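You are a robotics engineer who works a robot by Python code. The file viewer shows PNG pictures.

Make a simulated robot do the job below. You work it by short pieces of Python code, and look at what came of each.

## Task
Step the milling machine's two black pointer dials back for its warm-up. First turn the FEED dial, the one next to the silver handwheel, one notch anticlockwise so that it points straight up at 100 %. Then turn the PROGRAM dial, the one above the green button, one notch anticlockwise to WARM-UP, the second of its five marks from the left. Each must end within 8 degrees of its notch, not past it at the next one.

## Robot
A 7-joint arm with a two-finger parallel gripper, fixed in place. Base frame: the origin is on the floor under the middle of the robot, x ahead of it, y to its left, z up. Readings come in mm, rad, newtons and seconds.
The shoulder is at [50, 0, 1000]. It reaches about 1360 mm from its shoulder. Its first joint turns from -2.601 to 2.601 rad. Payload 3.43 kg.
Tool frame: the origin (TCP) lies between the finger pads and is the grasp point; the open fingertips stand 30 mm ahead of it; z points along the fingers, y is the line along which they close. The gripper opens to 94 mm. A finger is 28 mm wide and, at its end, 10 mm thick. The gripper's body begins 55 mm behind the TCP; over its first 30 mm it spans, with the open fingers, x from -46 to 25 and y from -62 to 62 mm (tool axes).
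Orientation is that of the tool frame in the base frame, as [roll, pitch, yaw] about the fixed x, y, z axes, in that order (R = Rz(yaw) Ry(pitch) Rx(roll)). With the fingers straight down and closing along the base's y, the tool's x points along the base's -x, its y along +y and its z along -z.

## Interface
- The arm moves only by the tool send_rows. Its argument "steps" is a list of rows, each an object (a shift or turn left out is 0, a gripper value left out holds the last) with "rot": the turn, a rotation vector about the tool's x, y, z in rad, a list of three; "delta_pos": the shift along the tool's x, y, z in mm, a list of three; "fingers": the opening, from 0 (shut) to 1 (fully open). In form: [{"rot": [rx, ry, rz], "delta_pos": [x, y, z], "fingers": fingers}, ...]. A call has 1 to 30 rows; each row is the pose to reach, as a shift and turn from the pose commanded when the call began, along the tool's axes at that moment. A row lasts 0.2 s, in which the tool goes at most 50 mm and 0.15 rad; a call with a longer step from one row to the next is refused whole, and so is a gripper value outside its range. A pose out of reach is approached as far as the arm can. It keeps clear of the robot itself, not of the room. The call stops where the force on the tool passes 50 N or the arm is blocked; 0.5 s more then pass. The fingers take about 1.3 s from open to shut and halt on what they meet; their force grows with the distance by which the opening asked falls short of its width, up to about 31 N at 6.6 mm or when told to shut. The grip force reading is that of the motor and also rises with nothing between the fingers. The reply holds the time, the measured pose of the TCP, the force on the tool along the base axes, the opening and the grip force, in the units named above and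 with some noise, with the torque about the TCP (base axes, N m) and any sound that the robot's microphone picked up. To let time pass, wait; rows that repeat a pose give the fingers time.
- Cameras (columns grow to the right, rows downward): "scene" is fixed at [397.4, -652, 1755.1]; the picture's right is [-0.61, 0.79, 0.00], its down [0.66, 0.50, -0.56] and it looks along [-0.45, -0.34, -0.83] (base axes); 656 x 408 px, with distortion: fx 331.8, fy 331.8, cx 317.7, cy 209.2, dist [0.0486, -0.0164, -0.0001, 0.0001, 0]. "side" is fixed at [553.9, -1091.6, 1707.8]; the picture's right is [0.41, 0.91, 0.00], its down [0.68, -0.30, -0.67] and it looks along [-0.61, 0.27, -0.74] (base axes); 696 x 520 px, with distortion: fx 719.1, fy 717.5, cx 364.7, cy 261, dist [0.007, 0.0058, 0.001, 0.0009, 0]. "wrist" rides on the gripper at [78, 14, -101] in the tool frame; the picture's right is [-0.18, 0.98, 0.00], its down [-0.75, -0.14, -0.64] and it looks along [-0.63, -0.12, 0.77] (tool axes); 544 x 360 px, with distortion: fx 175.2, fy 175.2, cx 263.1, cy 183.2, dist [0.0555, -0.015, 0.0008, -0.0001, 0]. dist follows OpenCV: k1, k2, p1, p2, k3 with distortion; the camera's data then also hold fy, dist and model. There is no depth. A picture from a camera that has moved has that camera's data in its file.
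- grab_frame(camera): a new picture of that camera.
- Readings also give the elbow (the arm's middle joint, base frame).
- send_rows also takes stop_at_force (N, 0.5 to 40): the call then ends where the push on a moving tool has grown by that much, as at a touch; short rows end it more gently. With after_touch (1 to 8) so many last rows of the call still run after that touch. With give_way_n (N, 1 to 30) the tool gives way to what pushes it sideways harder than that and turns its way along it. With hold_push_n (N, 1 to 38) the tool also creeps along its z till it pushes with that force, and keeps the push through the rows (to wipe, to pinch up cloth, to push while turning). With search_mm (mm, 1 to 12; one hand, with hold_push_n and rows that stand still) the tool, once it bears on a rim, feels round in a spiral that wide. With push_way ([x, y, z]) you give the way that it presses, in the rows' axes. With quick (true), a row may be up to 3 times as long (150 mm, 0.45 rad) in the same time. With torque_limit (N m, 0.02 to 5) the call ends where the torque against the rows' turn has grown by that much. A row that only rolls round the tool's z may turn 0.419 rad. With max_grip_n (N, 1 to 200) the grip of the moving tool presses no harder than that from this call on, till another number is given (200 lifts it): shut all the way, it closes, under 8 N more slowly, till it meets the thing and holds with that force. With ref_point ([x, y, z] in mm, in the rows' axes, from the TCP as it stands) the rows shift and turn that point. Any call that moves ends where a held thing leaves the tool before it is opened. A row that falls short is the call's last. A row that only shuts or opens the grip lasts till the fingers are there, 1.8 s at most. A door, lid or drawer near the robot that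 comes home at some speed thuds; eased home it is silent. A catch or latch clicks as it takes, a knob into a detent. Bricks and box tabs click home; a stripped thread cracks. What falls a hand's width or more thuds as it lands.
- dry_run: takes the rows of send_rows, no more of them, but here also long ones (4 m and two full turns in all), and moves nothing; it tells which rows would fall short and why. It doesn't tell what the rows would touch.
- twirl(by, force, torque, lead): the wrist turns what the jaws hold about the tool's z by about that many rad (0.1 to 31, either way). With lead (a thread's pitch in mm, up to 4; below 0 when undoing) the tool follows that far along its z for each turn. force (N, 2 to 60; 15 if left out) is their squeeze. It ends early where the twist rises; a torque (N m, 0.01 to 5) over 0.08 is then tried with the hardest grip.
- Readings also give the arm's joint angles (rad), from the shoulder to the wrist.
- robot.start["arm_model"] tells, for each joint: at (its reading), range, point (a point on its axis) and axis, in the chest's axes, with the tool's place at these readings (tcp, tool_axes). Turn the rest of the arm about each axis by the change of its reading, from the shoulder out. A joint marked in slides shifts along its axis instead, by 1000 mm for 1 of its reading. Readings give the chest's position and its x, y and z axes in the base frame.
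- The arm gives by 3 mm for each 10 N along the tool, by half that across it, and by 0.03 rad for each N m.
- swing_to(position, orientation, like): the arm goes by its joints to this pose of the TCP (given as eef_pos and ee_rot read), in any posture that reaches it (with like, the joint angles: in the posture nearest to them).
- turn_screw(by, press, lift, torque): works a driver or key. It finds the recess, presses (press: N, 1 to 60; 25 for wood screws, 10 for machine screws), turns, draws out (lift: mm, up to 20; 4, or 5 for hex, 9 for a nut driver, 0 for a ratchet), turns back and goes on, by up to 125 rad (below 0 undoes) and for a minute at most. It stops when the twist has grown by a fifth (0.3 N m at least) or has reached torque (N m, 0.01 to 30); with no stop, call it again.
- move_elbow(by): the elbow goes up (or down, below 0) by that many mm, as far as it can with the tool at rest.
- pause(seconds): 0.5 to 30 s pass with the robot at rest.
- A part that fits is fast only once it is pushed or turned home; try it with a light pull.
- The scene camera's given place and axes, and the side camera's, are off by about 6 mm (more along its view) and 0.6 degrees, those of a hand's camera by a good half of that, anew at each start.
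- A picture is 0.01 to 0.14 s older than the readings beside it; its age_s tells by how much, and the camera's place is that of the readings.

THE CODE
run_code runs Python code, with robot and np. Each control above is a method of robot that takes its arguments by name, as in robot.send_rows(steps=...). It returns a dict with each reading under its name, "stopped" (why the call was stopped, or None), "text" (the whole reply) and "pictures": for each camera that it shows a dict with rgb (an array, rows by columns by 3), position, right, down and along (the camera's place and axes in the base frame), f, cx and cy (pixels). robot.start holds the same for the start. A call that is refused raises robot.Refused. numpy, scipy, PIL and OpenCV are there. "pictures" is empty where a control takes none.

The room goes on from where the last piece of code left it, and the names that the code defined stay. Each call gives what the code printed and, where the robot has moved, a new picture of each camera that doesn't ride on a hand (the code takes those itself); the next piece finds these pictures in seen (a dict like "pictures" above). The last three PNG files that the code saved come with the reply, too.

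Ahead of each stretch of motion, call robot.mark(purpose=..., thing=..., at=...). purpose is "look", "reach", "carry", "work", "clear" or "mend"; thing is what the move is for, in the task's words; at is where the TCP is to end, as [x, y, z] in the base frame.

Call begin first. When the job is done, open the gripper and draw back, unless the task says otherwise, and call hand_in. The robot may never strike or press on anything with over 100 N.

Request:
begin()

```text
The code runs in /workdir/runs/start0.
time: 0.0
eef_pos: [-227.4, -961.8, 1210.6]
ee_rot: [3.142, 0.001, -3.141]
ft_force: [-0.5, -0.7, 0.0]
moment: [0.01, -0.01, 0.0]
opening: 94.0
grasp_force: 0.0
joint angles: [1.852, 1.96, 0.284, 0.297, 0.0, -1.96, -1.852]
elbow: [-202.6, -871.8, 1373.6]
chest position: [-0.3, -0.3, 999.5]
chest axes: [[1.0, 0.0, 0.0], [0.0, 1.0, 0.0], [0.0, 0.0, 1.0]]
at 0 s; pictures: scene, side
```

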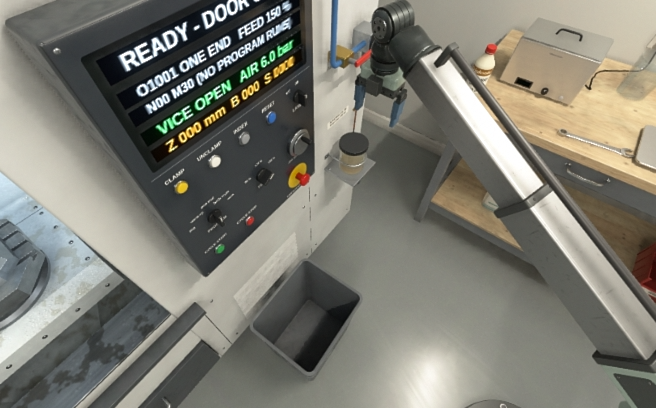

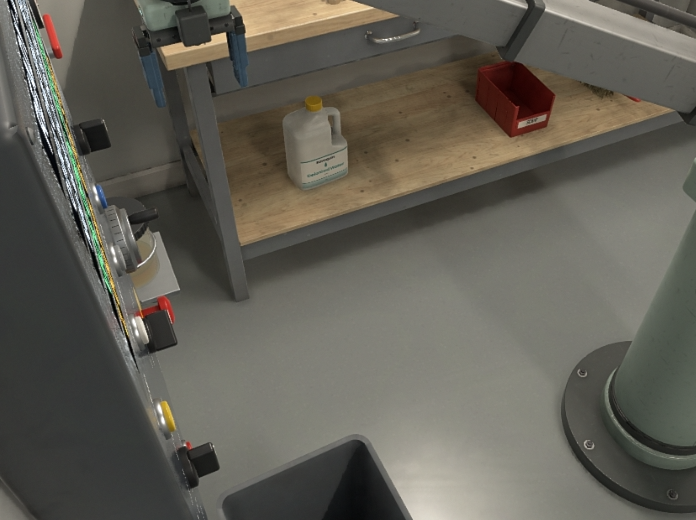

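```python
import cv2, json
from PIL import Image
s=robot.start
print(s.keys())
print(s['arm_model'])
for k,p in s['pictures'].items():
    print(k,{a:b for a,b in p.items() if a!='rgb'})
P={}
for c in ['scene','side','wrist']:
    r=robot.grab_frame(camera=c)
    P[c]=r['pictures'][c]
    print(c,{a:b for a,b in P[c].items() if a!='rgb'})
def crop(rgb,box,sc,name):
    im=Image.fromarray(rgb).crop(box); im=im.resize((im.width*sc,im.height*sc),Image.BICUBIC); im.save(name)
crop(P['scene']['rgb'],(150,70,350,290),5,'a.png')
crop(P['side']['rgb'],(40,80,280,520),3,'b.png')
crop(P['wrist']['rgb'],(0,0,544,360),2,'c.png')
```

```text
dict_keys(['stopped', 'text', 'time', 'eef_pos', 'ee_rot', 'ft_force', 'moment', 'opening', 'grasp_force', 'joint angles', 'elbow', 'chest position', 'chest axes', 'pictures', 'arm_model'])
{'at': [1.85127, 1.95966, 0.28431, 0.29688, 0.0, -1.95966, -1.85127], 'range': [[-2.56563, 2.56563], [0.66323, 2.40855], [0.0, 0.33161], [0.0, 0.33161], [-2.86234, 2.86234], [-2.00713, 2.00713], [-3.00197, 3.00197]], 'point': [[50.0, 0.0, -130.0], [50.0, 0.0, 0.0], [-120.2, -590.8, 251.9], [-201.4, -872.5, 372.1], [-201.4, -872.5, 372.1], [-227.0, -961.4, 410.0], [-227.0, -961.4, 345.0]], 'axis': [[0.0, 0.0, -1.0], [-0.9609, 0.2769, 0.0], [-0.2562, -0.8892, 0.3792], [-0.2562, -0.8892, 0.3792], [-0.2562, -0.8892, 0.3792], [-0.9609, 0.2769, 0.0001], [-0.0001, 0.0, -1.0]], 'slides': [False, False, True, True, False, False, False], 'tcp': [-227.0, -961.4, 210.0], 'tool_axes': [[-1.0, 0.0001, 0.0001], [0.0001, 1.0, 0.0], [-0.0001, 0.0, -1.0]]}
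scene {'position': array([ 397.4, -652. , 1755.1]), 'right': array([-0.6087,  0.7934,  0.    ]), 'down': array([ 0.6568,  0.5039, -0.561 ]), 'along': array([-0.4451, -0.3415, -0.8278]), 'f': 331.8, 'cx': 317.7, 'cy': 209.2, 'fy': 331.8, 'dist': array([ 0.0486, -0.0164, -0.0001,  0.0001,  0.    ]), 'model': 'radial', 'age_s': 0.098}
wrist {'position': array([-306.4, -946.7, 1310.9]), 'right': array([1.838e-01, 9.830e-01, 2.000e-04]), 'down': array([ 0.7531, -0.1409,  0.6426]), 'along': array([ 0.6317, -0.1179, -0.7662]), 'f': 175.2, 'cx': 263.1, 'cy': 183.2, 'fy': 175.2, 'dist': array([ 0.0555, -0.015 ,  0.0008, -0.0001,  0.    ]), 'model': 'radial', 'age_s': 0.081}
side {'position': array([  553.9, -1091.6,  1707.8]), 'right': array([0.4094, 0.9124, 0.    ]), 'down': array([ 0.6786, -0.3045, -0.6684]), 'along': array([-0.6098,  0.2736, -0.7438]), 'f': 719.1, 'cx': 364.7, 'cy': 261.0, 'fy': 717.5, 'dist': array([0.007 , 0.0058, 0.001 , 0.0009, 0.    ]), 'model': 'radial', 'age_s': 0.081}
scene {'position': array([ 397.4, -652. , 1755.1]), 'right': array([-0.6087,  0.7934,  0.    ]), 'down': array([ 0.6568,  0.5039, -0.561 ]), 'along': array([-0.4451, -0.3415, -0.8278]), 'f': 331.8, 'cx': 317.7, 'cy': 209.2, 'fy': 331.8, 'dist': array([ 0.0486, -0.0164, -0.0001,  0.0001,  0.    ]), 'model': 'radial', 'age_s': 0.098}
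side {'position': array([  553.9, -1091.6,  1707.8]), 'right': array([0.4094, 0.9124, 0.    ]), 'down': array([ 0.6786, -0.3045, -0.6684]), 'along': array([-0.6098,  0.2736, -0.7438]), 'f': 719.1, 'cx': 364.7, 'cy': 261.0, 'fy': 717.5, 'dist': array([0.007 , 0.0058, 0.001 , 0.0009, 0.    ]), 'model': 'radial', 'age_s': 0.081}
wrist {'position': array([-306.4, -946.7, 1310.9]), 'right': array([1.838e-01, 9.830e-01, 2.000e-04]), 'down': array([ 0.7531, -0.1409,  0.6426]), 'along': array([ 0.6317, -0.1179, -0.7662]), 'f': 175.2, 'cx': 263.1, 'cy': 183.2, 'fy': 175.2, 'dist': array([ 0.0555, -0.015 ,  0.0008, -0.0001,  0.    ]), 'model': 'radial', 'age_s': 0.081}
at 0 s; pictures: a.png, b.png, c.png
```

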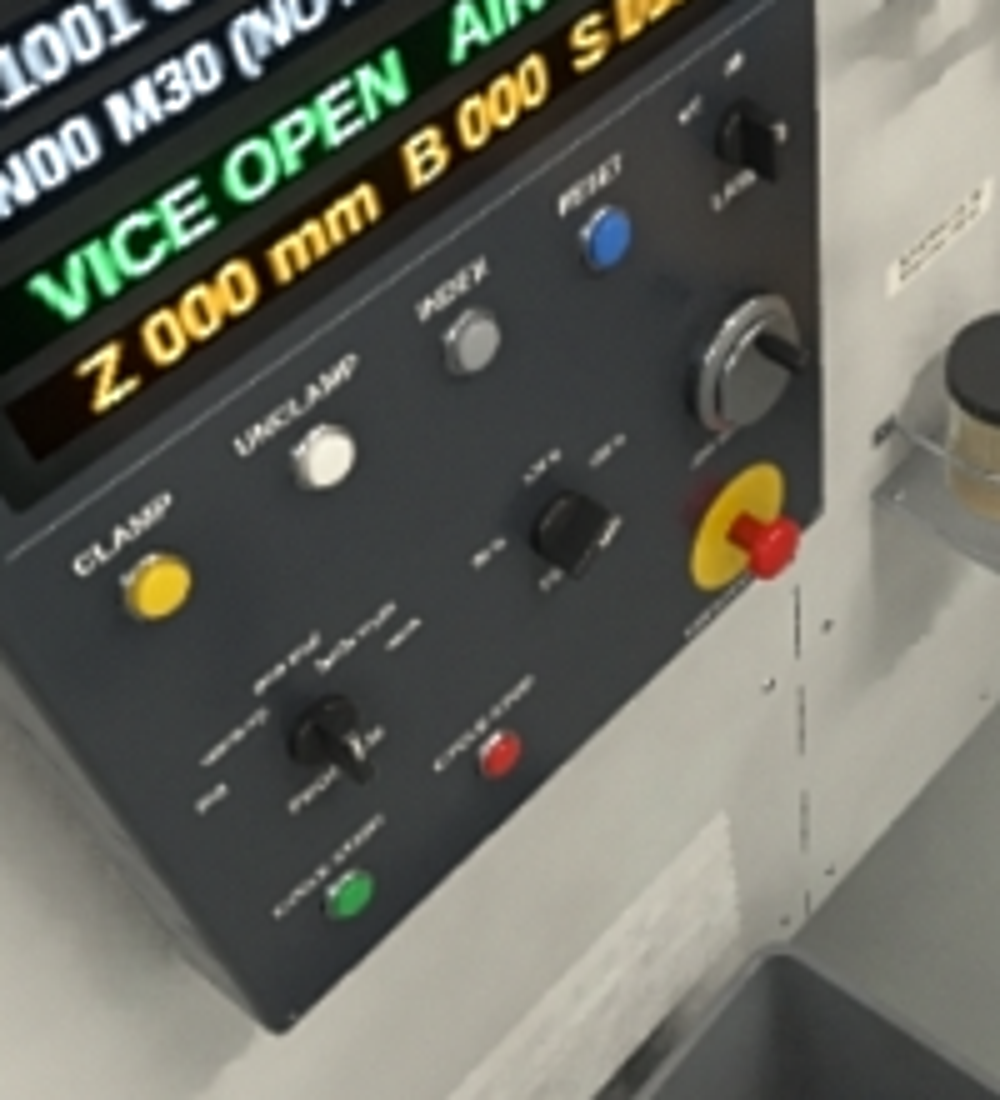

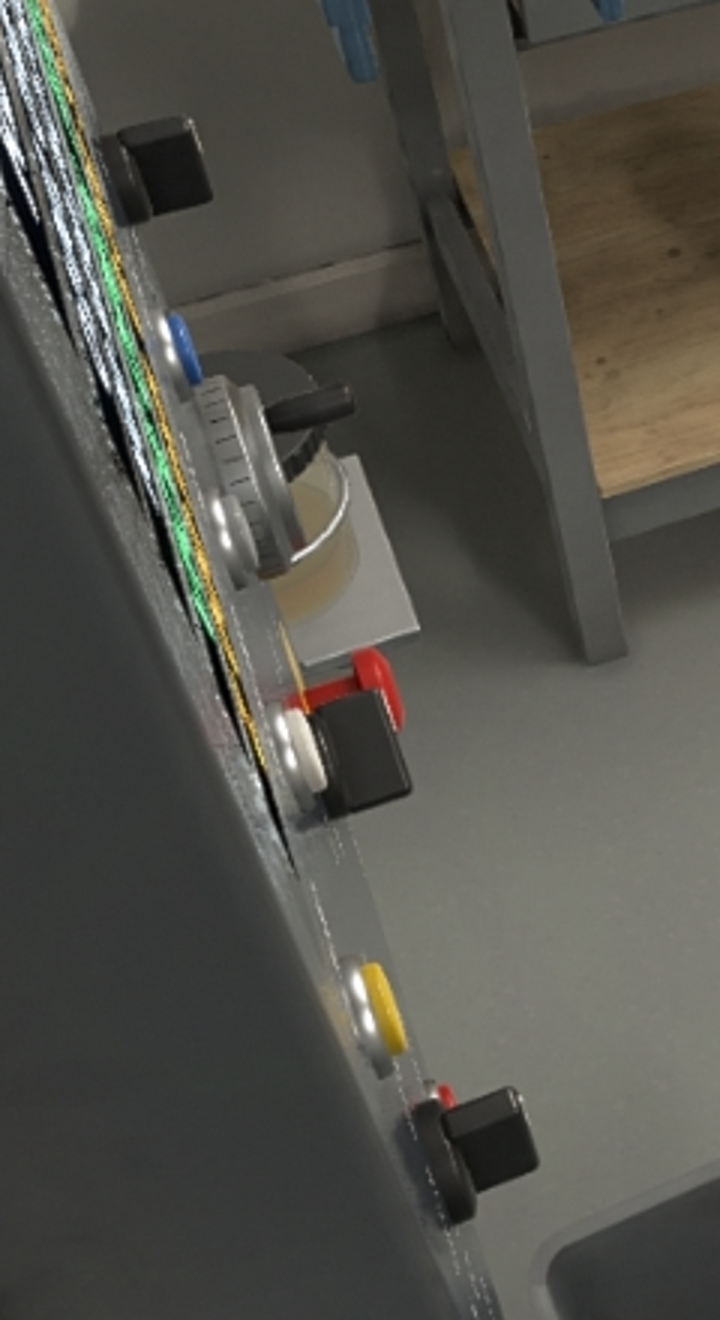

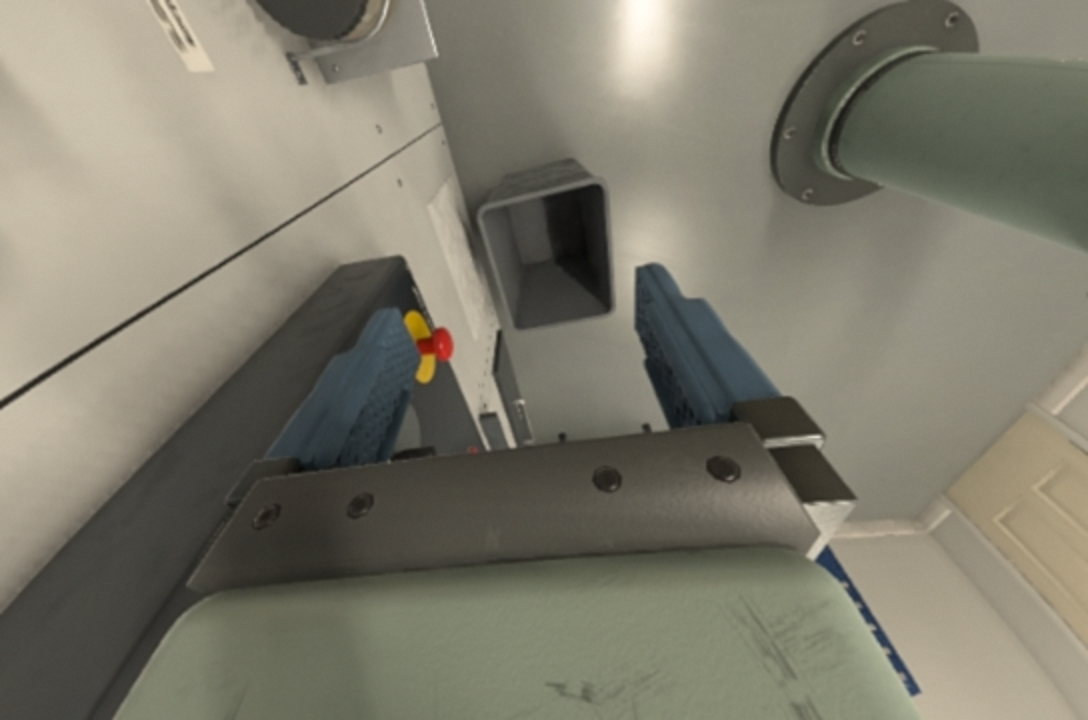

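```python
from scipy.spatial.transform import Rotation as Rot
np.set_printoptions(precision=3,suppress=True)
def K(p): return np.array([[p['f'],0,p['cx']],[0,p.get('fy',p['f']),p['cy']],[0,0,1.]])
def RC(p): return np.array([p['right'],p['down'],p['along']])
def ray(p,uv):
    x=cv2.undistortPointsIter(np.array([[uv]],float),K(p),np.array(p['dist']),None,None,(3,100,1e-9))[0,0]
    d=RC(p).T@np.array([x[0],x[1],1]); return np.array(p['position'],float),d/np.linalg.norm(d)
def proj(p,X):
    X=np.atleast_2d(X).astype(float)
    c=(X-p['position'])@RC(p).T
    return cv2.projectPoints(c,np.zeros(3),np.zeros(3),K(p),np.array(p['dist']))[0][:,0]
def tri(rays):
    A=np.zeros((3,3));b=np.zeros(3)
    for o,d in rays:
        M=np.eye(3)-np.outer(d,d);A+=M;b+=M@o
    X=np.linalg.solve(A,b)
    return X,[np.linalg.norm(np.cross(X-o,d)) for o,d in rays]
def un(xy,org,sc): return (org[0]+(xy[0]+.5)/sc-.5,org[1]+(xy[1]+.5)/sc-.5)
pts={'yellow':((160,587),(385,1008)),'white':((328,457),(310,750)),'grey':((474,342),(240,540)),'blue':((608,237),(185,350)),'estop':((773,547),(385,690)),'hw':((800,362),(350,400)),'feed':((592,545),(395,740)),'prog':((362,757),(525,1125)),'red':((502,755),(447,1112)),'lamp':((773,148),(200,160))}
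T={}
for k,(a,b) in pts.items():
    T[k],e=tri([ray(P['scene'],un(a,(150,70),5)),ray(P['side'],un(b,(40,80),3))]); print(k,T[k],e)
# average frames
def avg(c,n=8):
    fr=[robot.grab_frame(camera=c)['pictures'][c] for i in range(n)]
    p=dict(fr[-1]); p['rgb']=np.mean([f['rgb'] for f in fr],0).round().astype(np.uint8); 
    for k in ['position','right','down','along']: p[k]=np.mean([f[k] for f in fr],0)
    return p
S0=avg('scene');D0=avg('side')
def gam(rgb,g=0.55): return (255*(rgb/255.)**g).astype(np.uint8)
crop(gam(S0['rgb']),(180,140,300,260),9,'a.png')
crop(gam(D0['rgb']),(110,280,240,500),5,'b.png')
crop(S0['rgb'],(0,0,656,408),2,'c.png')
```

```text
yellow [  239.532 -1114.982  1228.072] [np.float64(2.8939445430587676), np.float64(2.8939445430588857)]
white [  151.038 -1114.473  1227.443] [np.float64(2.990334311432142), np.float64(2.9903343114320307)]
grey [   62.414 -1116.346  1225.254] [np.float64(2.676169734535517), np.float64(2.676169734535743)]
blue [  -26.531 -1115.418  1226.532] [np.float64(1.5593535518253185), np.float64(1.5593535518254575)]
estop [ -101.812 -1088.819   944.55 ] [np.float64(1.6030401837429324), np.float64(1.6030401837429247)]
hw [ -106.993 -1066.851  1112.792] [np.float64(1.5023017458379997), np.float64(1.5023017458380794)]
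feed [   38.354 -1091.643  1079.844] [np.float64(1.5263011576264334), np.float64(1.5263011576264802)]
prog [  202.147 -1091.459  1077.635] [np.float64(2.191375007096377), np.float64(2.1913750070963394)]
red [  112.216 -1116.619   944.211] [np.float64(0.7077013307330376), np.float64(0.7077013307330491)]
lamp [ -121.468 -1091.974  1229.383] [np.float64(1.6248279431228745), np.float64(1.6248279431228794)]
at 0 s; pictures: a.png, b.png, c.png
```

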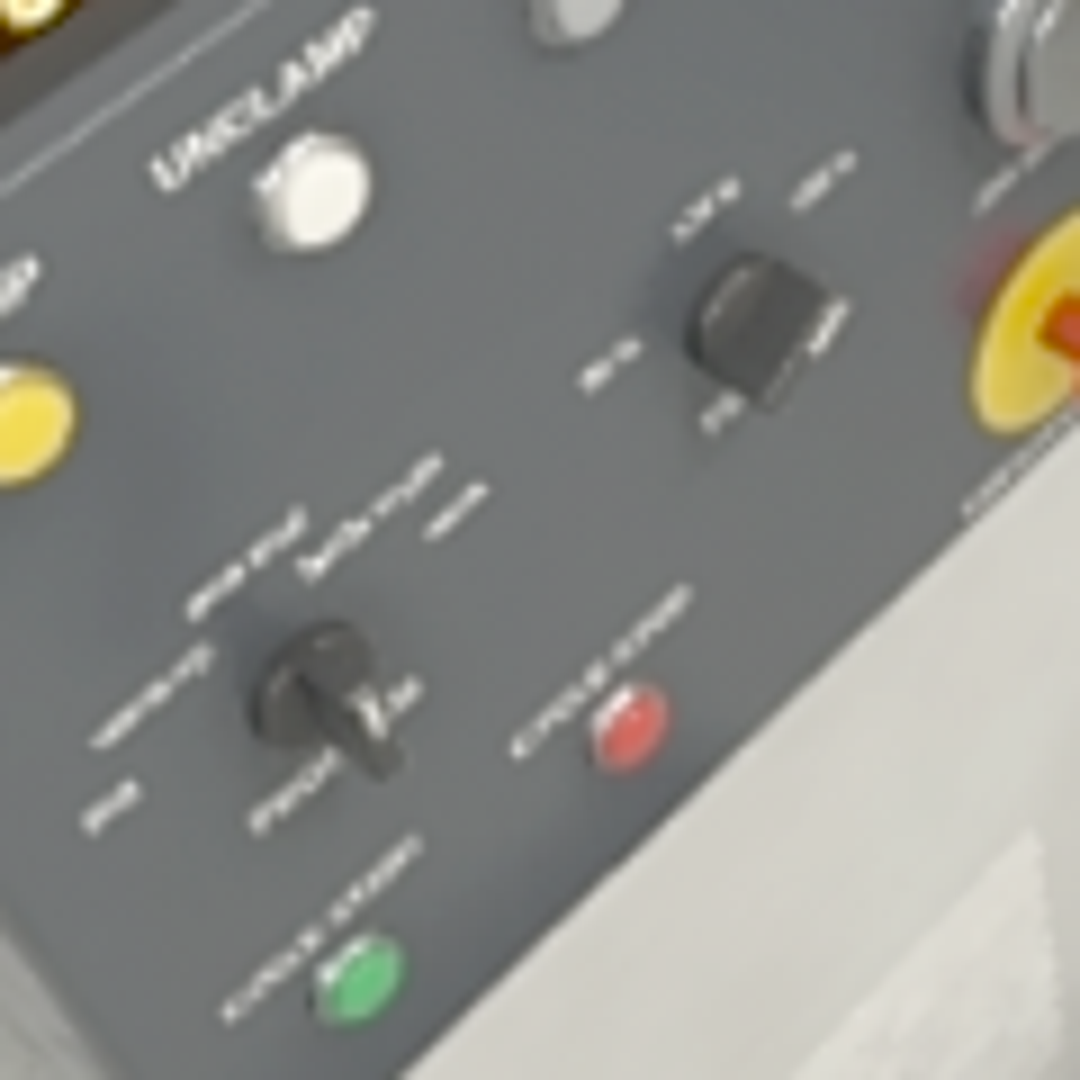

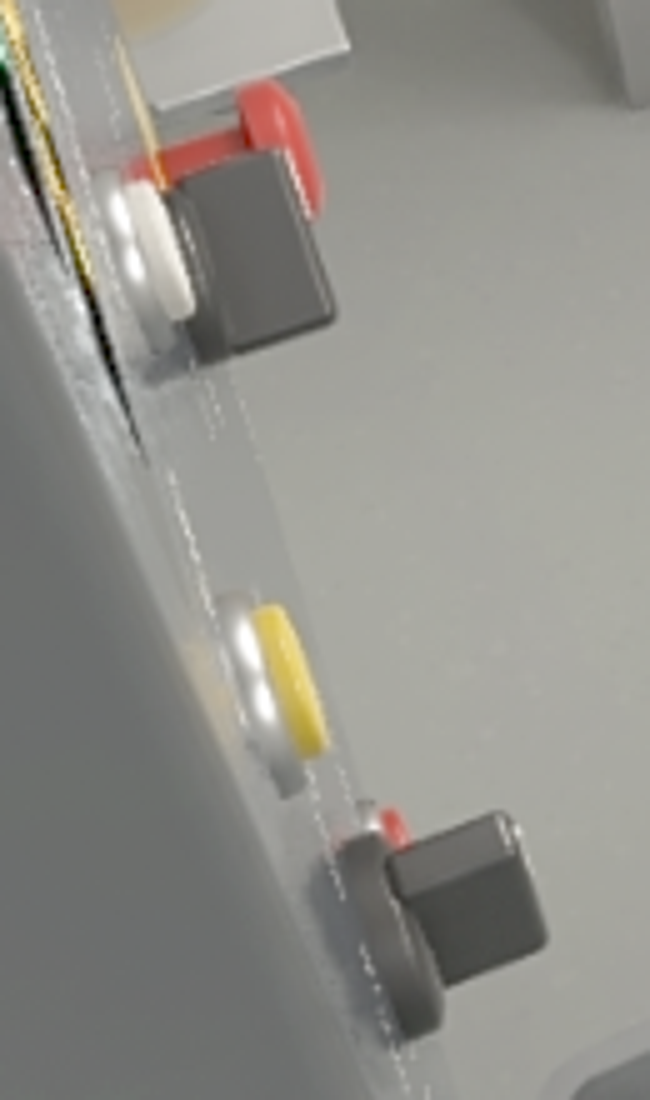

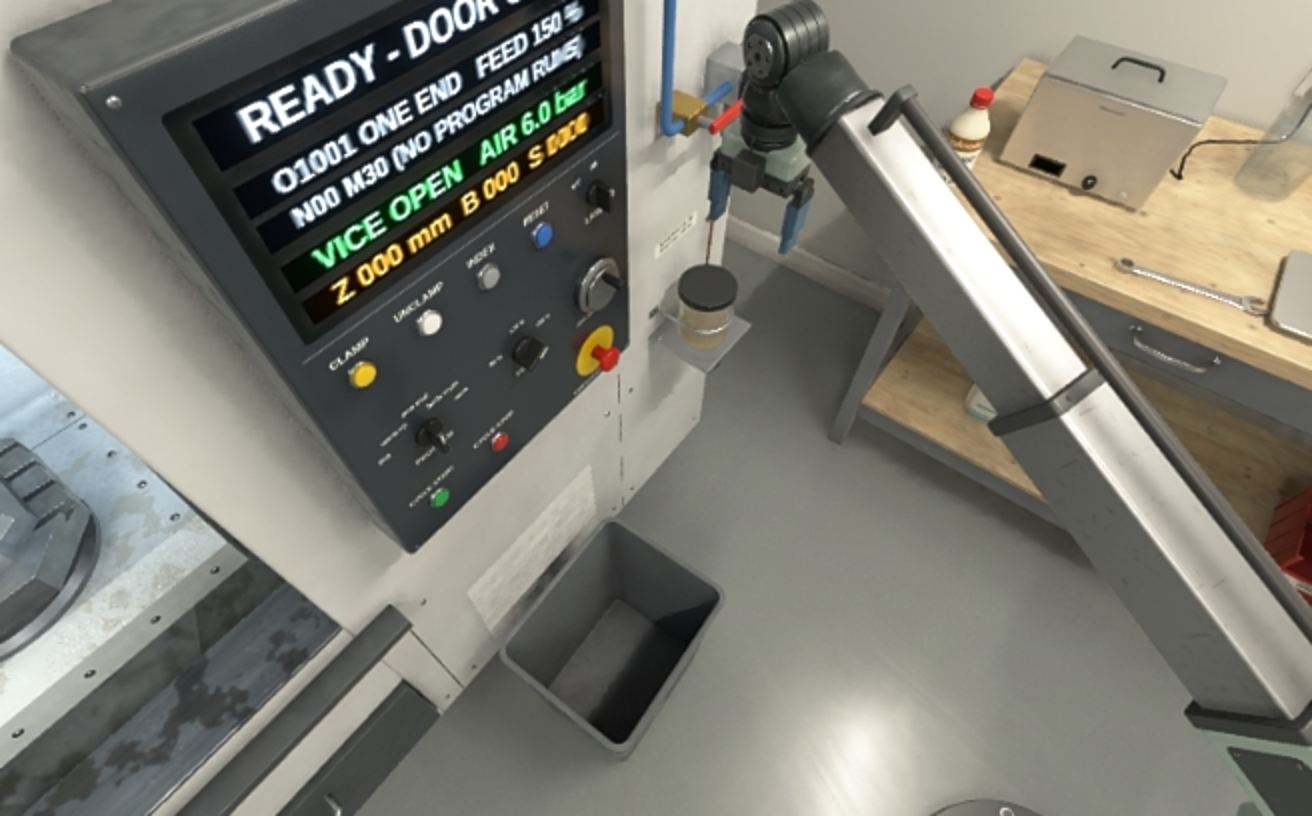

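```python
def rect(p,y,x0,x1,z0,z1,sc,name=None,g=0.6,grid=None):
    xs=np.arange(x0,x1,-1/sc); zs=np.arange(z0,z1,-1/sc)
    X,Z=np.meshgrid(xs,zs)
    uv=proj(p,np.c_[X.ravel(),np.full(X.size,y),Z.ravel()]).reshape(*X.shape,2).astype(np.float32)
    im=cv2.remap(gam(p['rgb'],g),uv[...,0],uv[...,1],cv2.INTER_CUBIC)
    if name: Image.fromarray(im).save(name)
    return im
rect(S0,-1125,300,-160,1280,890,2.5,'a.png')
rect(S0,-1091.5,250,-10,1130,1030,5,'b.png')
am=s['arm_model']
def fk(q):
    Tm=np.eye(4); pts=[]
    for i in range(7):
        d=q[i]-am['at'][i]; a=np.array(am['axis'][i]); a/=np.linalg.norm(a); p=np.array(am['point'][i])
        M=np.eye(4)
        if am['slides'][i]: M[:3,3]=a*d*1000
        else:
            M[:3,:3]=Rot.from_rotvec(a*d).as_matrix(); M[:3,3]=p-M[:3,:3]@p
        Tm=Tm@M; pts.append(Tm[:3,:3]@p+Tm[:3,3]+[0,0,1000])
    return Tm[:3,:3]@am['tcp']+Tm[:3,3]+[0,0,1000], Tm[:3,:3]@np.array(am['tool_axes']).T, np.array(pts)
print(fk(s['joint angles']))
print(fk([1.57,1.65,.2,.2,0,0,-1.85]))
print(fk([1.57,1.65,.2,.2,0,0,0]))
```

```text
(array([-227.614, -960.895, 1210.268]), array([[-1.,  0., -0.],
       [ 0.,  1.,  0.],
       [ 0.,  0., -1.]]), array([[  50.   ,    0.   ,  870.   ],
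       [  50.   ,    0.   , 1000.   ],
       [-120.528, -590.318, 1251.991],
       [-201.953, -872.026, 1372.337],
       [-201.953, -872.026, 1372.337],
       [-227.614, -960.895, 1410.268],
       [-227.614, -960.895, 1345.268]]))
(array([   50.835, -1096.615,  1087.089]), array([[-0.961, -0.276,  0.001],
       [ 0.021, -0.076, -0.997],
       [ 0.275, -0.958,  0.079]]), array([[  50.   ,    0.   ,  870.   ],
       [  50.   ,    0.   , 1000.   ],
       [  50.451, -578.302, 1045.885],
       [  50.58 , -797.58 , 1063.359],
       [  50.58 , -797.58 , 1063.359],
       [  50.667, -897.242, 1071.265],
       [  50.722, -962.038, 1076.408]]))
(array([   50.822, -1096.614,  1087.106]), array([[-0.   ,  1.   ,  0.001],
       [-0.079,  0.001, -0.997],
       [-0.997, -0.   ,  0.079]]), array([[  50.   ,    0.   ,  870.   ],
       [  50.   ,    0.   , 1000.   ],
       [  50.451, -578.302, 1045.885],
       [  50.58 , -797.58 , 1063.359],
       [  50.58 , -797.58 , 1063.359],
       [  50.667, -897.242, 1071.265],
       [  50.722, -962.038, 1076.408]]))
at 0 s; pictures: a.png, b.png
```

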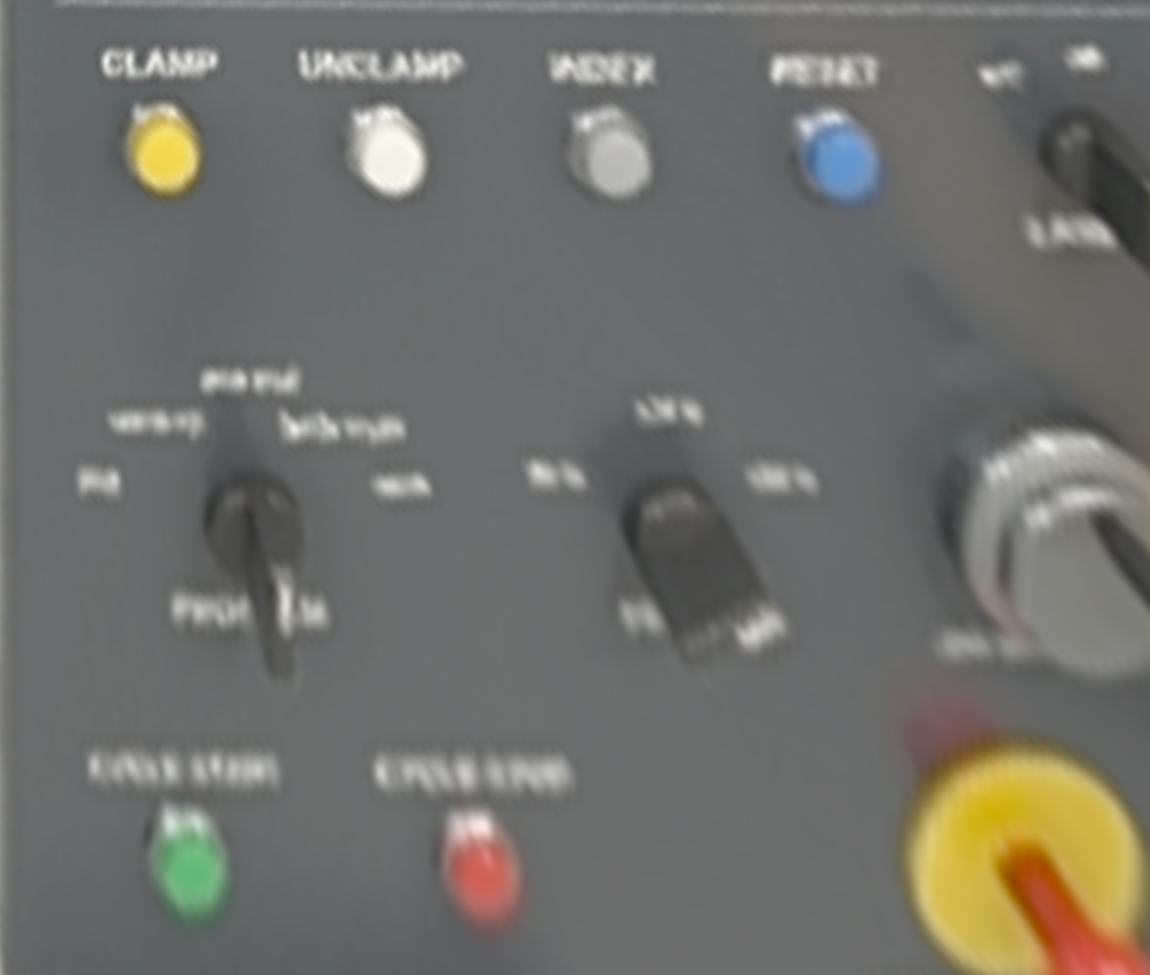

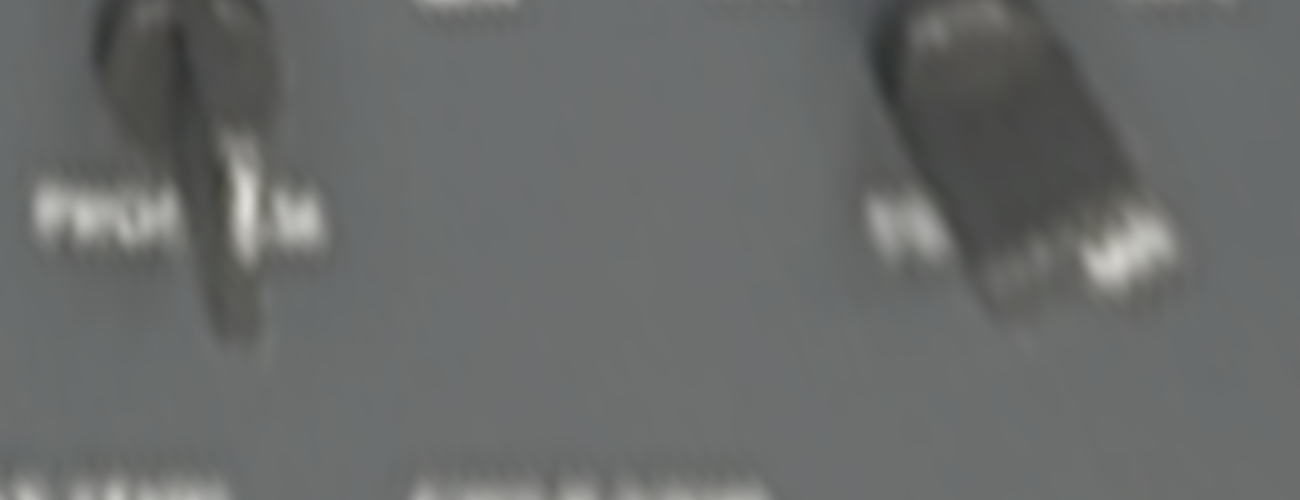

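```python
from scipy.optimize import least_squares
def Rdial(a):  # a: pointer angle, deg clockwise from up as seen facing the panel; hand camera opposite the pointer
    a=np.radians(a); z=np.array([0,-1.,0]); x=-np.array([-np.sin(a),0,np.cos(a)]); return np.c_[x,np.cross(z,x),z]
def ik(p,R,q0):
    def f(q):
        a,b,_=fk(q); return np.r_[(a-p),300*Rot.from_matrix(b@R.T).as_rotvec(),0.05*(q-q0)]
    return least_squares(f,q0).x
cmd=[np.array([-227.2,-961.6,1210.3]),np.diag([-1.,1,-1])]
def rows_of(poses):
    out=[]
    for p,R,f in poses:
        d={'delta_pos':(cmd[1].T@(p-cmd[0])).tolist(),'rot':Rot.from_matrix(cmd[1].T@R).as_rotvec().tolist()}
        if f is not None: d['fingers']=float(f)
        out.append(d)
    return out
def go(poses,**kw):
    r=robot.send_rows(steps=rows_of(poses),**kw)
    if r['stopped'] is None: cmd[0],cmd[1]=np.array(poses[-1][0]),poses[-1][1]
    else: cmd[0],cmd[1]=np.array(r['eef_pos']),Rot.from_euler('xyz',r['ee_rot']).as_matrix()
    print(r['text']); return r
def ease(n,a=0.25):
    t=(np.arange(n)+.5)/n; v=np.minimum(1,np.minimum(t,1-t)/a); return np.cumsum(v)/v.sum()
q0=np.array(s['joint angles'])
p1=np.array([37,-1010,1079.]);R1=Rdial(60)
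q1=ik(p1,R1,np.array([1.57,1.65,.2,.2,0,-.1,1.0]));print(q1)
B=[cmd[0],np.array([-150,-930,1170.]),np.array([37,-900,1079.]),p1]
poses=[];qq=q0;Rp=cmd[1];pp=cmd[0]
for u in ease(28,0.15):
    R=fk(q0+(q1-q0)*u)[1]; R=Rot.from_matrix(R).as_matrix()
    p=(1-u)**3*B[0]+3*u*(1-u)**2*B[1]+3*u*u*(1-u)*B[2]+u**3*B[3]
    poses.append((p,R,1-0.55*u)); qq=ik(p,R,qq)
    c=np.array([[x,y,z] for x,z in [(14,30),(-14,30),(-46,-55),(25,-55),(100,-85)] for y in(-62,62)])@R.T+p
    print(p.round(),qq,round(Rot.from_matrix(R@Rp.T).magnitude(),3),round(np.linalg.norm(p-pp)),c[:,1].min().round());Rp=R;pp=p
poses[-1]=(p1,R1,0.45)
print(robot.dry_run(steps=rows_of(poses))['text'])
```

```text
[ 1.587  1.668  0.157  0.157  0.164 -0.098  0.884]
[-226. -961. 1210.] [ 1.851  1.96   0.283  0.296  0.001 -1.952 -1.838] 0.014 1 -1024.0
[-222. -960. 1208.] [ 1.848  1.961  0.279  0.292  0.003 -1.93  -1.799] 0.043 4 -1023.0
[-216. -957. 1205.] [ 1.843  1.962  0.273  0.286  0.008 -1.891 -1.732] 0.072 7 -1022.0
[-207. -954. 1200.] [ 1.836  1.963  0.265  0.278  0.014 -1.837 -1.638] 0.101 11 -1021.0
[-195. -950. 1194.] [ 1.827  1.963  0.254  0.267  0.022 -1.771 -1.524] 0.122 14 -1018.0
[-182. -947. 1187.] [ 1.817  1.961  0.243  0.256  0.029 -1.704 -1.41 ] 0.123 15 -1015.0
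[-168. -943. 1180.] [ 1.805  1.959  0.232  0.245  0.036 -1.636 -1.294] 0.124 16 -1011.0
[-154. -940. 1173.] [ 1.793  1.955  0.222  0.235  0.043 -1.566 -1.177] 0.124 16 -1006.0
[-140. -938. 1166.] [ 1.781  1.949  0.211  0.224  0.05  -1.494 -1.06 ] 0.125 16 -1001.0
[-125. -936. 1159.] [ 1.767  1.942  0.201  0.214  0.055 -1.421 -0.942] 0.126 17 -996.0
[-110. -934. 1151.] [ 1.753  1.933  0.191  0.204  0.06  -1.346 -0.823] 0.127 17 -991.0
[ -95. -933. 1144.] [ 1.738  1.923  0.182  0.195  0.064 -1.27  -0.704] 0.128 17 -985.0
[ -81. -932. 1137.] [ 1.723  1.911  0.173  0.186  0.067 -1.191 -0.584] 0.128 16 -981.0
[ -66. -933. 1130.] [ 1.708  1.897  0.165  0.178  0.069 -1.112 -0.464] 0.129 16 -976.0
[ -52. -934. 1123.] [ 1.693  1.882  0.158  0.171  0.071 -1.03  -0.343] 0.13 16 -973.0
[ -39. -935. 1116.] [ 1.678  1.866  0.151  0.164  0.071 -0.947 -0.222] 0.131 15 -971.0
[ -26. -938. 1110.] [ 1.663  1.847  0.146  0.159  0.071 -0.863 -0.101] 0.132 14 -972.0
[ -14. -942. 1104.] [ 1.649  1.828  0.142  0.155  0.071 -0.777  0.021] 0.133 14 -979.0
[  -3. -946. 1099.] [ 1.636  1.808  0.139  0.152  0.07  -0.691  0.143] 0.133 13 -986.0
[   7. -952. 1094.] [ 1.624  1.787  0.137  0.15   0.069 -0.604  0.264] 0.134 12 -993.0
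[  16. -959. 1089.] [ 1.613  1.766  0.136  0.149  0.068 -0.517  0.386] 0.135 12 -1000.0
[  23. -967. 1086.] [ 1.604  1.745  0.136  0.149  0.069 -0.43   0.506] 0.136 11 -1007.0
[  29. -976. 1083.] [ 1.597  1.724  0.138  0.151  0.072 -0.344  0.623] 0.136 11 -1015.0
[  34. -986. 1081.] [ 1.592  1.704  0.141  0.154  0.08  -0.258  0.736] 0.137 12 -1023.0
[  36. -996. 1080.] [ 1.589  1.688  0.144  0.157  0.097 -0.187  0.82 ] 0.115 10 -1030.0
[   37. -1004.  1079.] [ 1.587  1.676  0.148  0.161  0.123 -0.138  0.867] 0.082 8 -1035.0
[   37. -1008.  1079.] [ 1.587  1.67   0.15   0.163  0.151 -0.108  0.883] 0.049 5 -1039.0
[   37. -1010.  1079.] [ 1.587  1.668  0.15   0.163  0.164 -0.098  0.884] 0.016 2 -1040.0
every row is in reach
at 0 s; pictures: scene, side
```

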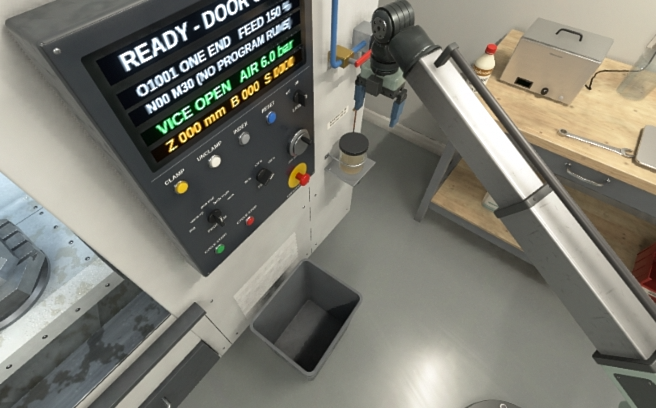

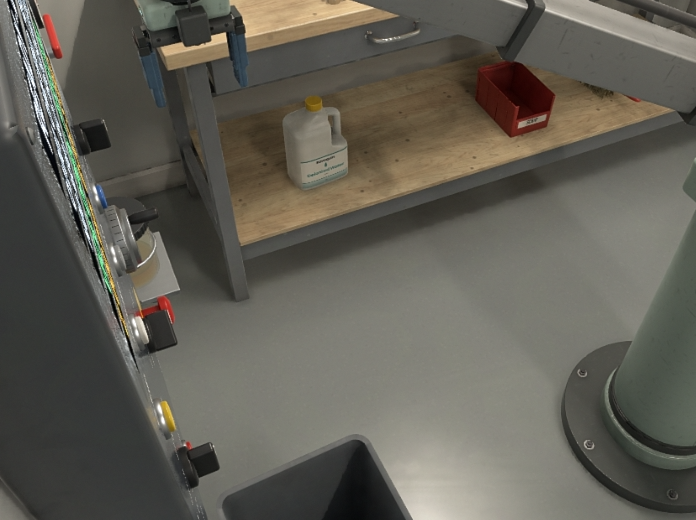

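```python
W0=avg('wrist')
robot.mark(purpose='reach',thing='FEED dial',at=p1.tolist())
r1=go(poses)
W1=avg('wrist');S1=avg('scene');D1=avg('side')
crop(gam(W1['rgb'],.7),(0,0,544,360),3,'a.png')
crop(gam(S1['rgb'],.7),(230,130,370,260),8,'b.png')
crop(gam(D1['rgb'],.7),(110,220,350,400),5,'c.png')
```

```text
time: 5.9
eef_pos: [37.3, -1010.8, 1079.3]
ee_rot: [1.572, 0.528, 0.002]
ft_force: [-0.7, 0.6, 0.0]
moment: [0.03, 0.0, 0.02]
opening: 43.1
grasp_force: 0.0
joint angles: [1.587, 1.669, 0.152, 0.162, 0.171, -0.099, 0.873]
elbow: [36.2, -709.6, 1067.6]
joints allow a turn about the tool's z of: [2.269, -4.014]
chest position: [-0.3, -0.3, 999.5]
chest axes: [[1.0, 0.0, 0.0], [0.0, 1.0, 0.0], [0.0, 0.0, 1.0]]
at 6 s; pictures: scene, side, a.png, b.png, c.png
```

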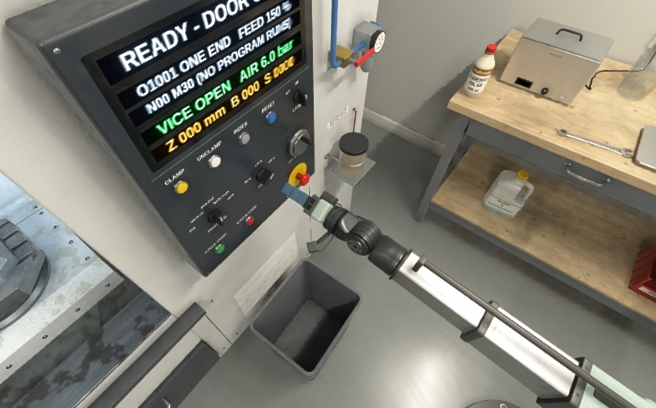

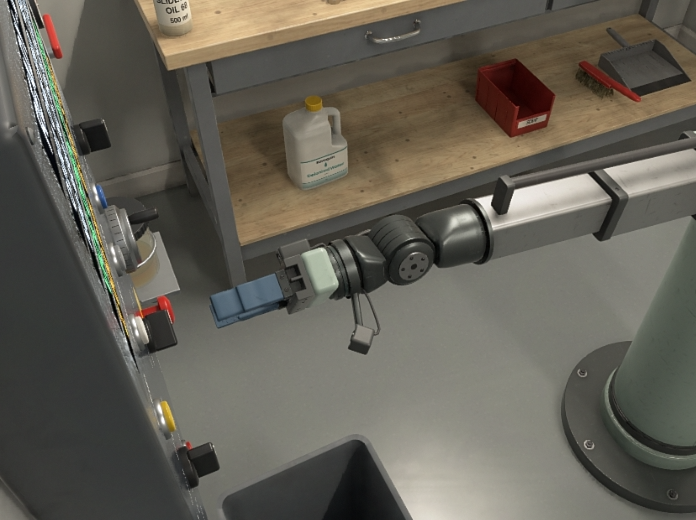

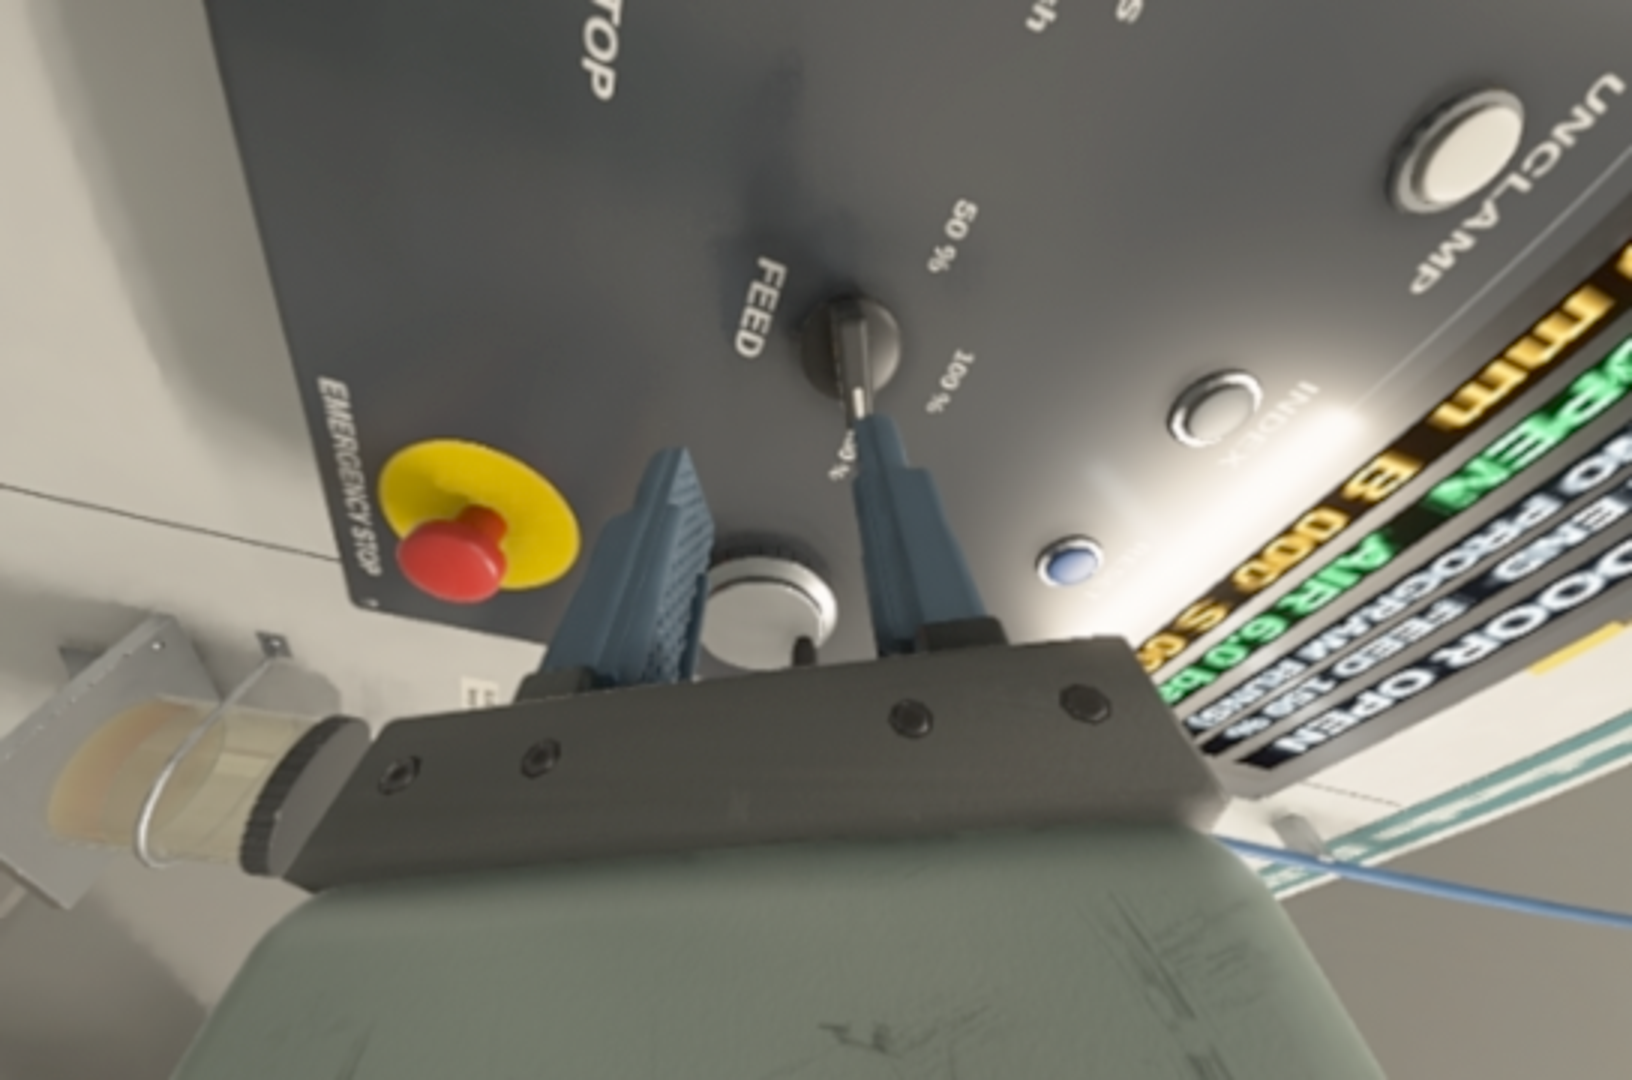

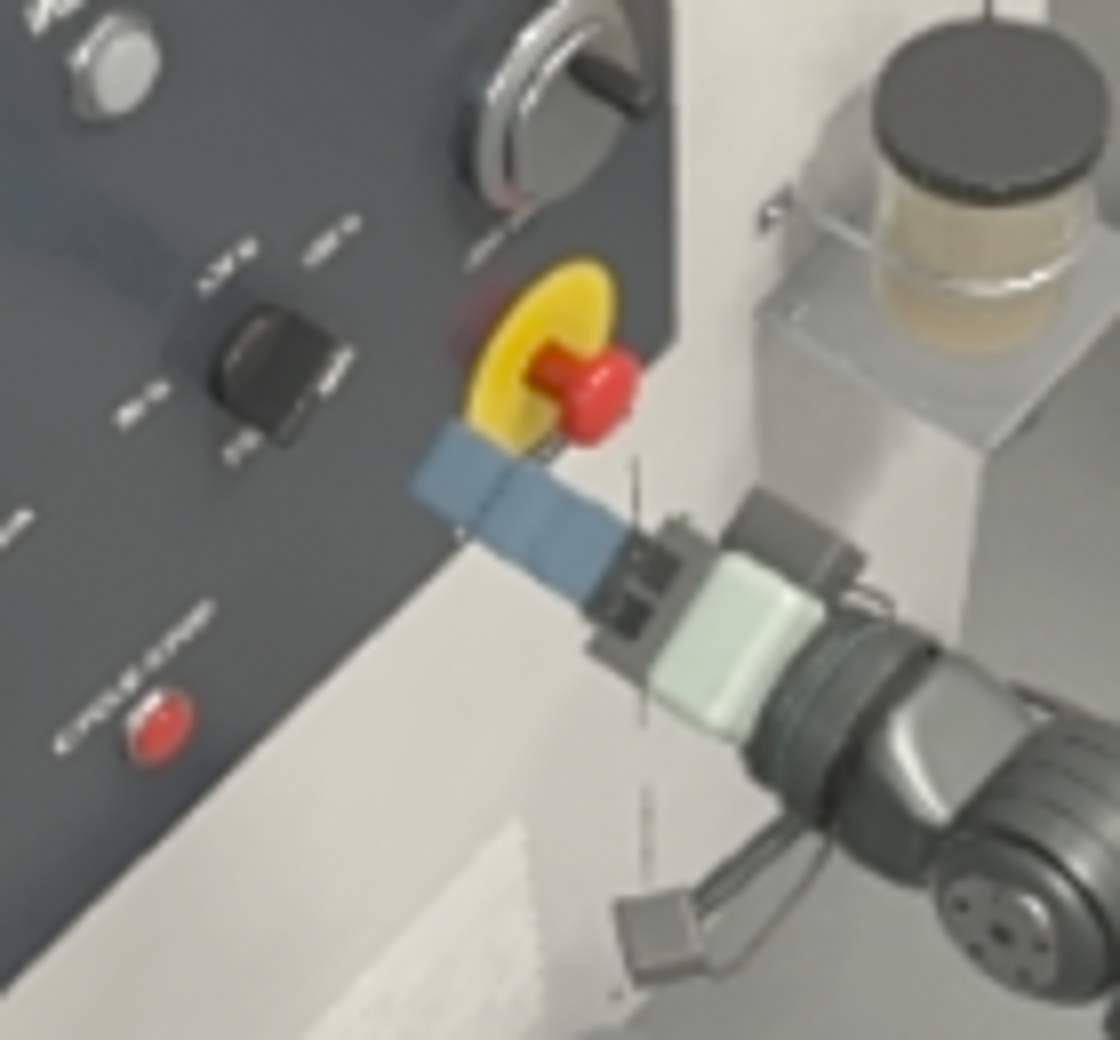

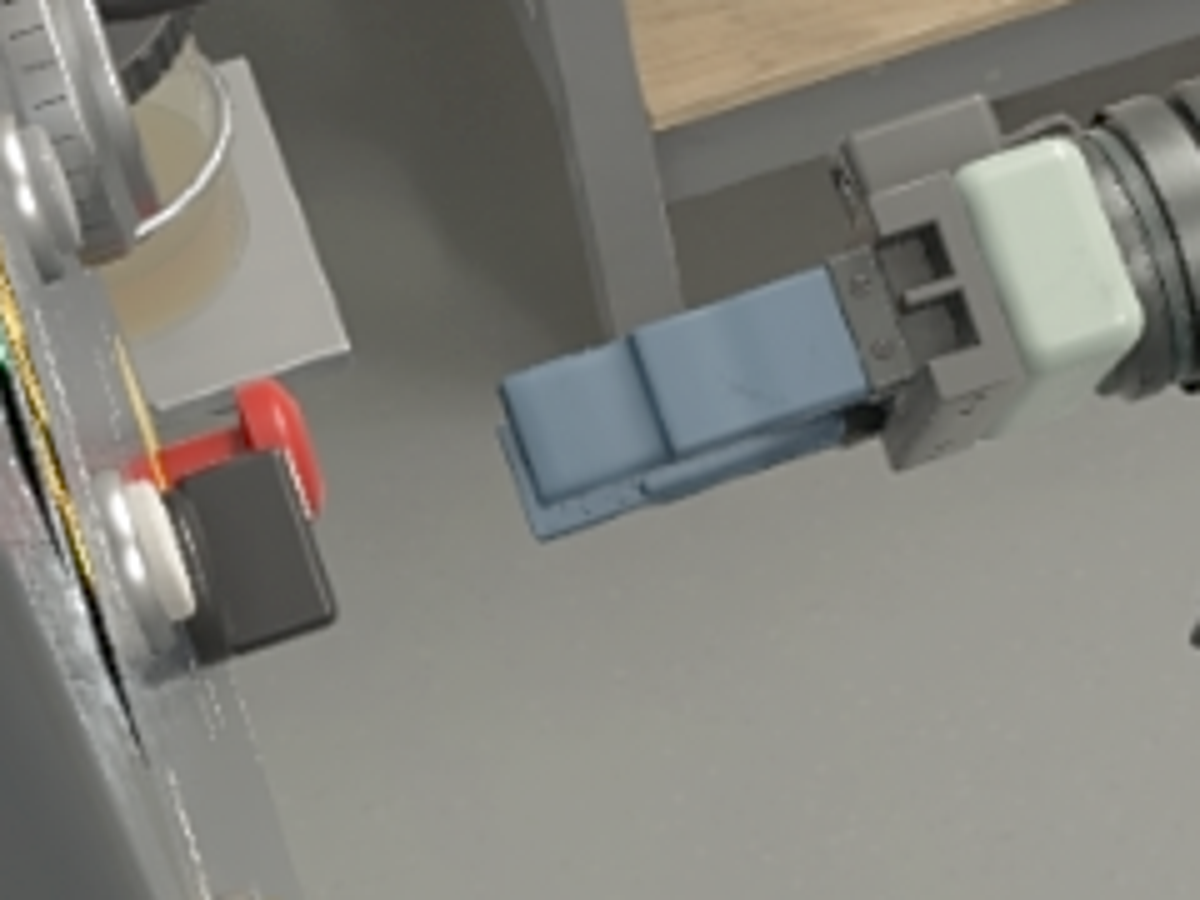

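```python
from PIL import ImageDraw
def pose(r): return np.array(r['eef_pos']),Rot.from_euler('xyz',r['ee_rot']).as_matrix()
def show(p,box,sc,name,pts=None,g=.7):
    im=Image.fromarray(gam(p['rgb'],g)).crop(box); im=im.resize((im.width*sc,im.height*sc),Image.BICUBIC)
    d=ImageDraw.Draw(im)
    if pts is not None:
        for u,v in proj(p,pts):
            X=(u-box[0]+.5)*sc-.5;Y=(v-box[1]+.5)*sc-.5
            d.ellipse((X-3,Y-3,X+3,Y+3),outline=(255,0,255))
    im.save(name)
def tips(r):
    p,R=pose(r);h=r['opening']/2
    return np.array([[x,y,30] for x in(-14,14) for y in(-h-10,-h,h,h+10)])@R.T+p
show(W1,(190,55,340,195),8,'a.png',np.r_[tips(r1),[T['feed']]])
show(S1,(240,150,320,215),14,'b.png',np.r_[tips(r1),[T['feed']]])
show(D1,(125,270,255,360),9,'c.png',np.r_[tips(r1),[T['feed']]])
for k,uv in {'white':(1468,152),'grey':(1221,411),'blue':(1072,566),'estop':(450,565),'feed':(857,372)}.items():
    a,b=pts[k]
    print(k,tri([ray(W1,un(uv,(0,0),3)),ray(P['scene'],un(a,(150,70),5)),ray(P['side'],un(b,(40,80),3))]))
```

```text
white (array([  160.609, -1107.861,  1240.269]), [np.float64(4.42293584667203), np.float64(6.832210913736197), np.float64(6.304915584581642)])
grey (array([   75.947, -1108.836,  1240.879]), [np.float64(4.445910369992436), np.float64(7.5439219249391165), np.float64(7.2868361190039606)])
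blue (array([  -10.81 , -1108.629,  1241.881]), [np.float64(4.0907273107857485), np.float64(7.403144365229278), np.float64(6.515530623137691)])
estop (array([  -90.107, -1085.991,   961.017]), [np.float64(3.6845022993283614), np.float64(5.987586496609191), np.float64(4.107968500730812)])
feed (array([   50.223, -1087.039,  1096.016]), [np.float64(3.680943389990575), np.float64(6.8494397501671145), np.float64(4.825642545243975)])
at 6 s; pictures: a.png, b.png, c.png
```

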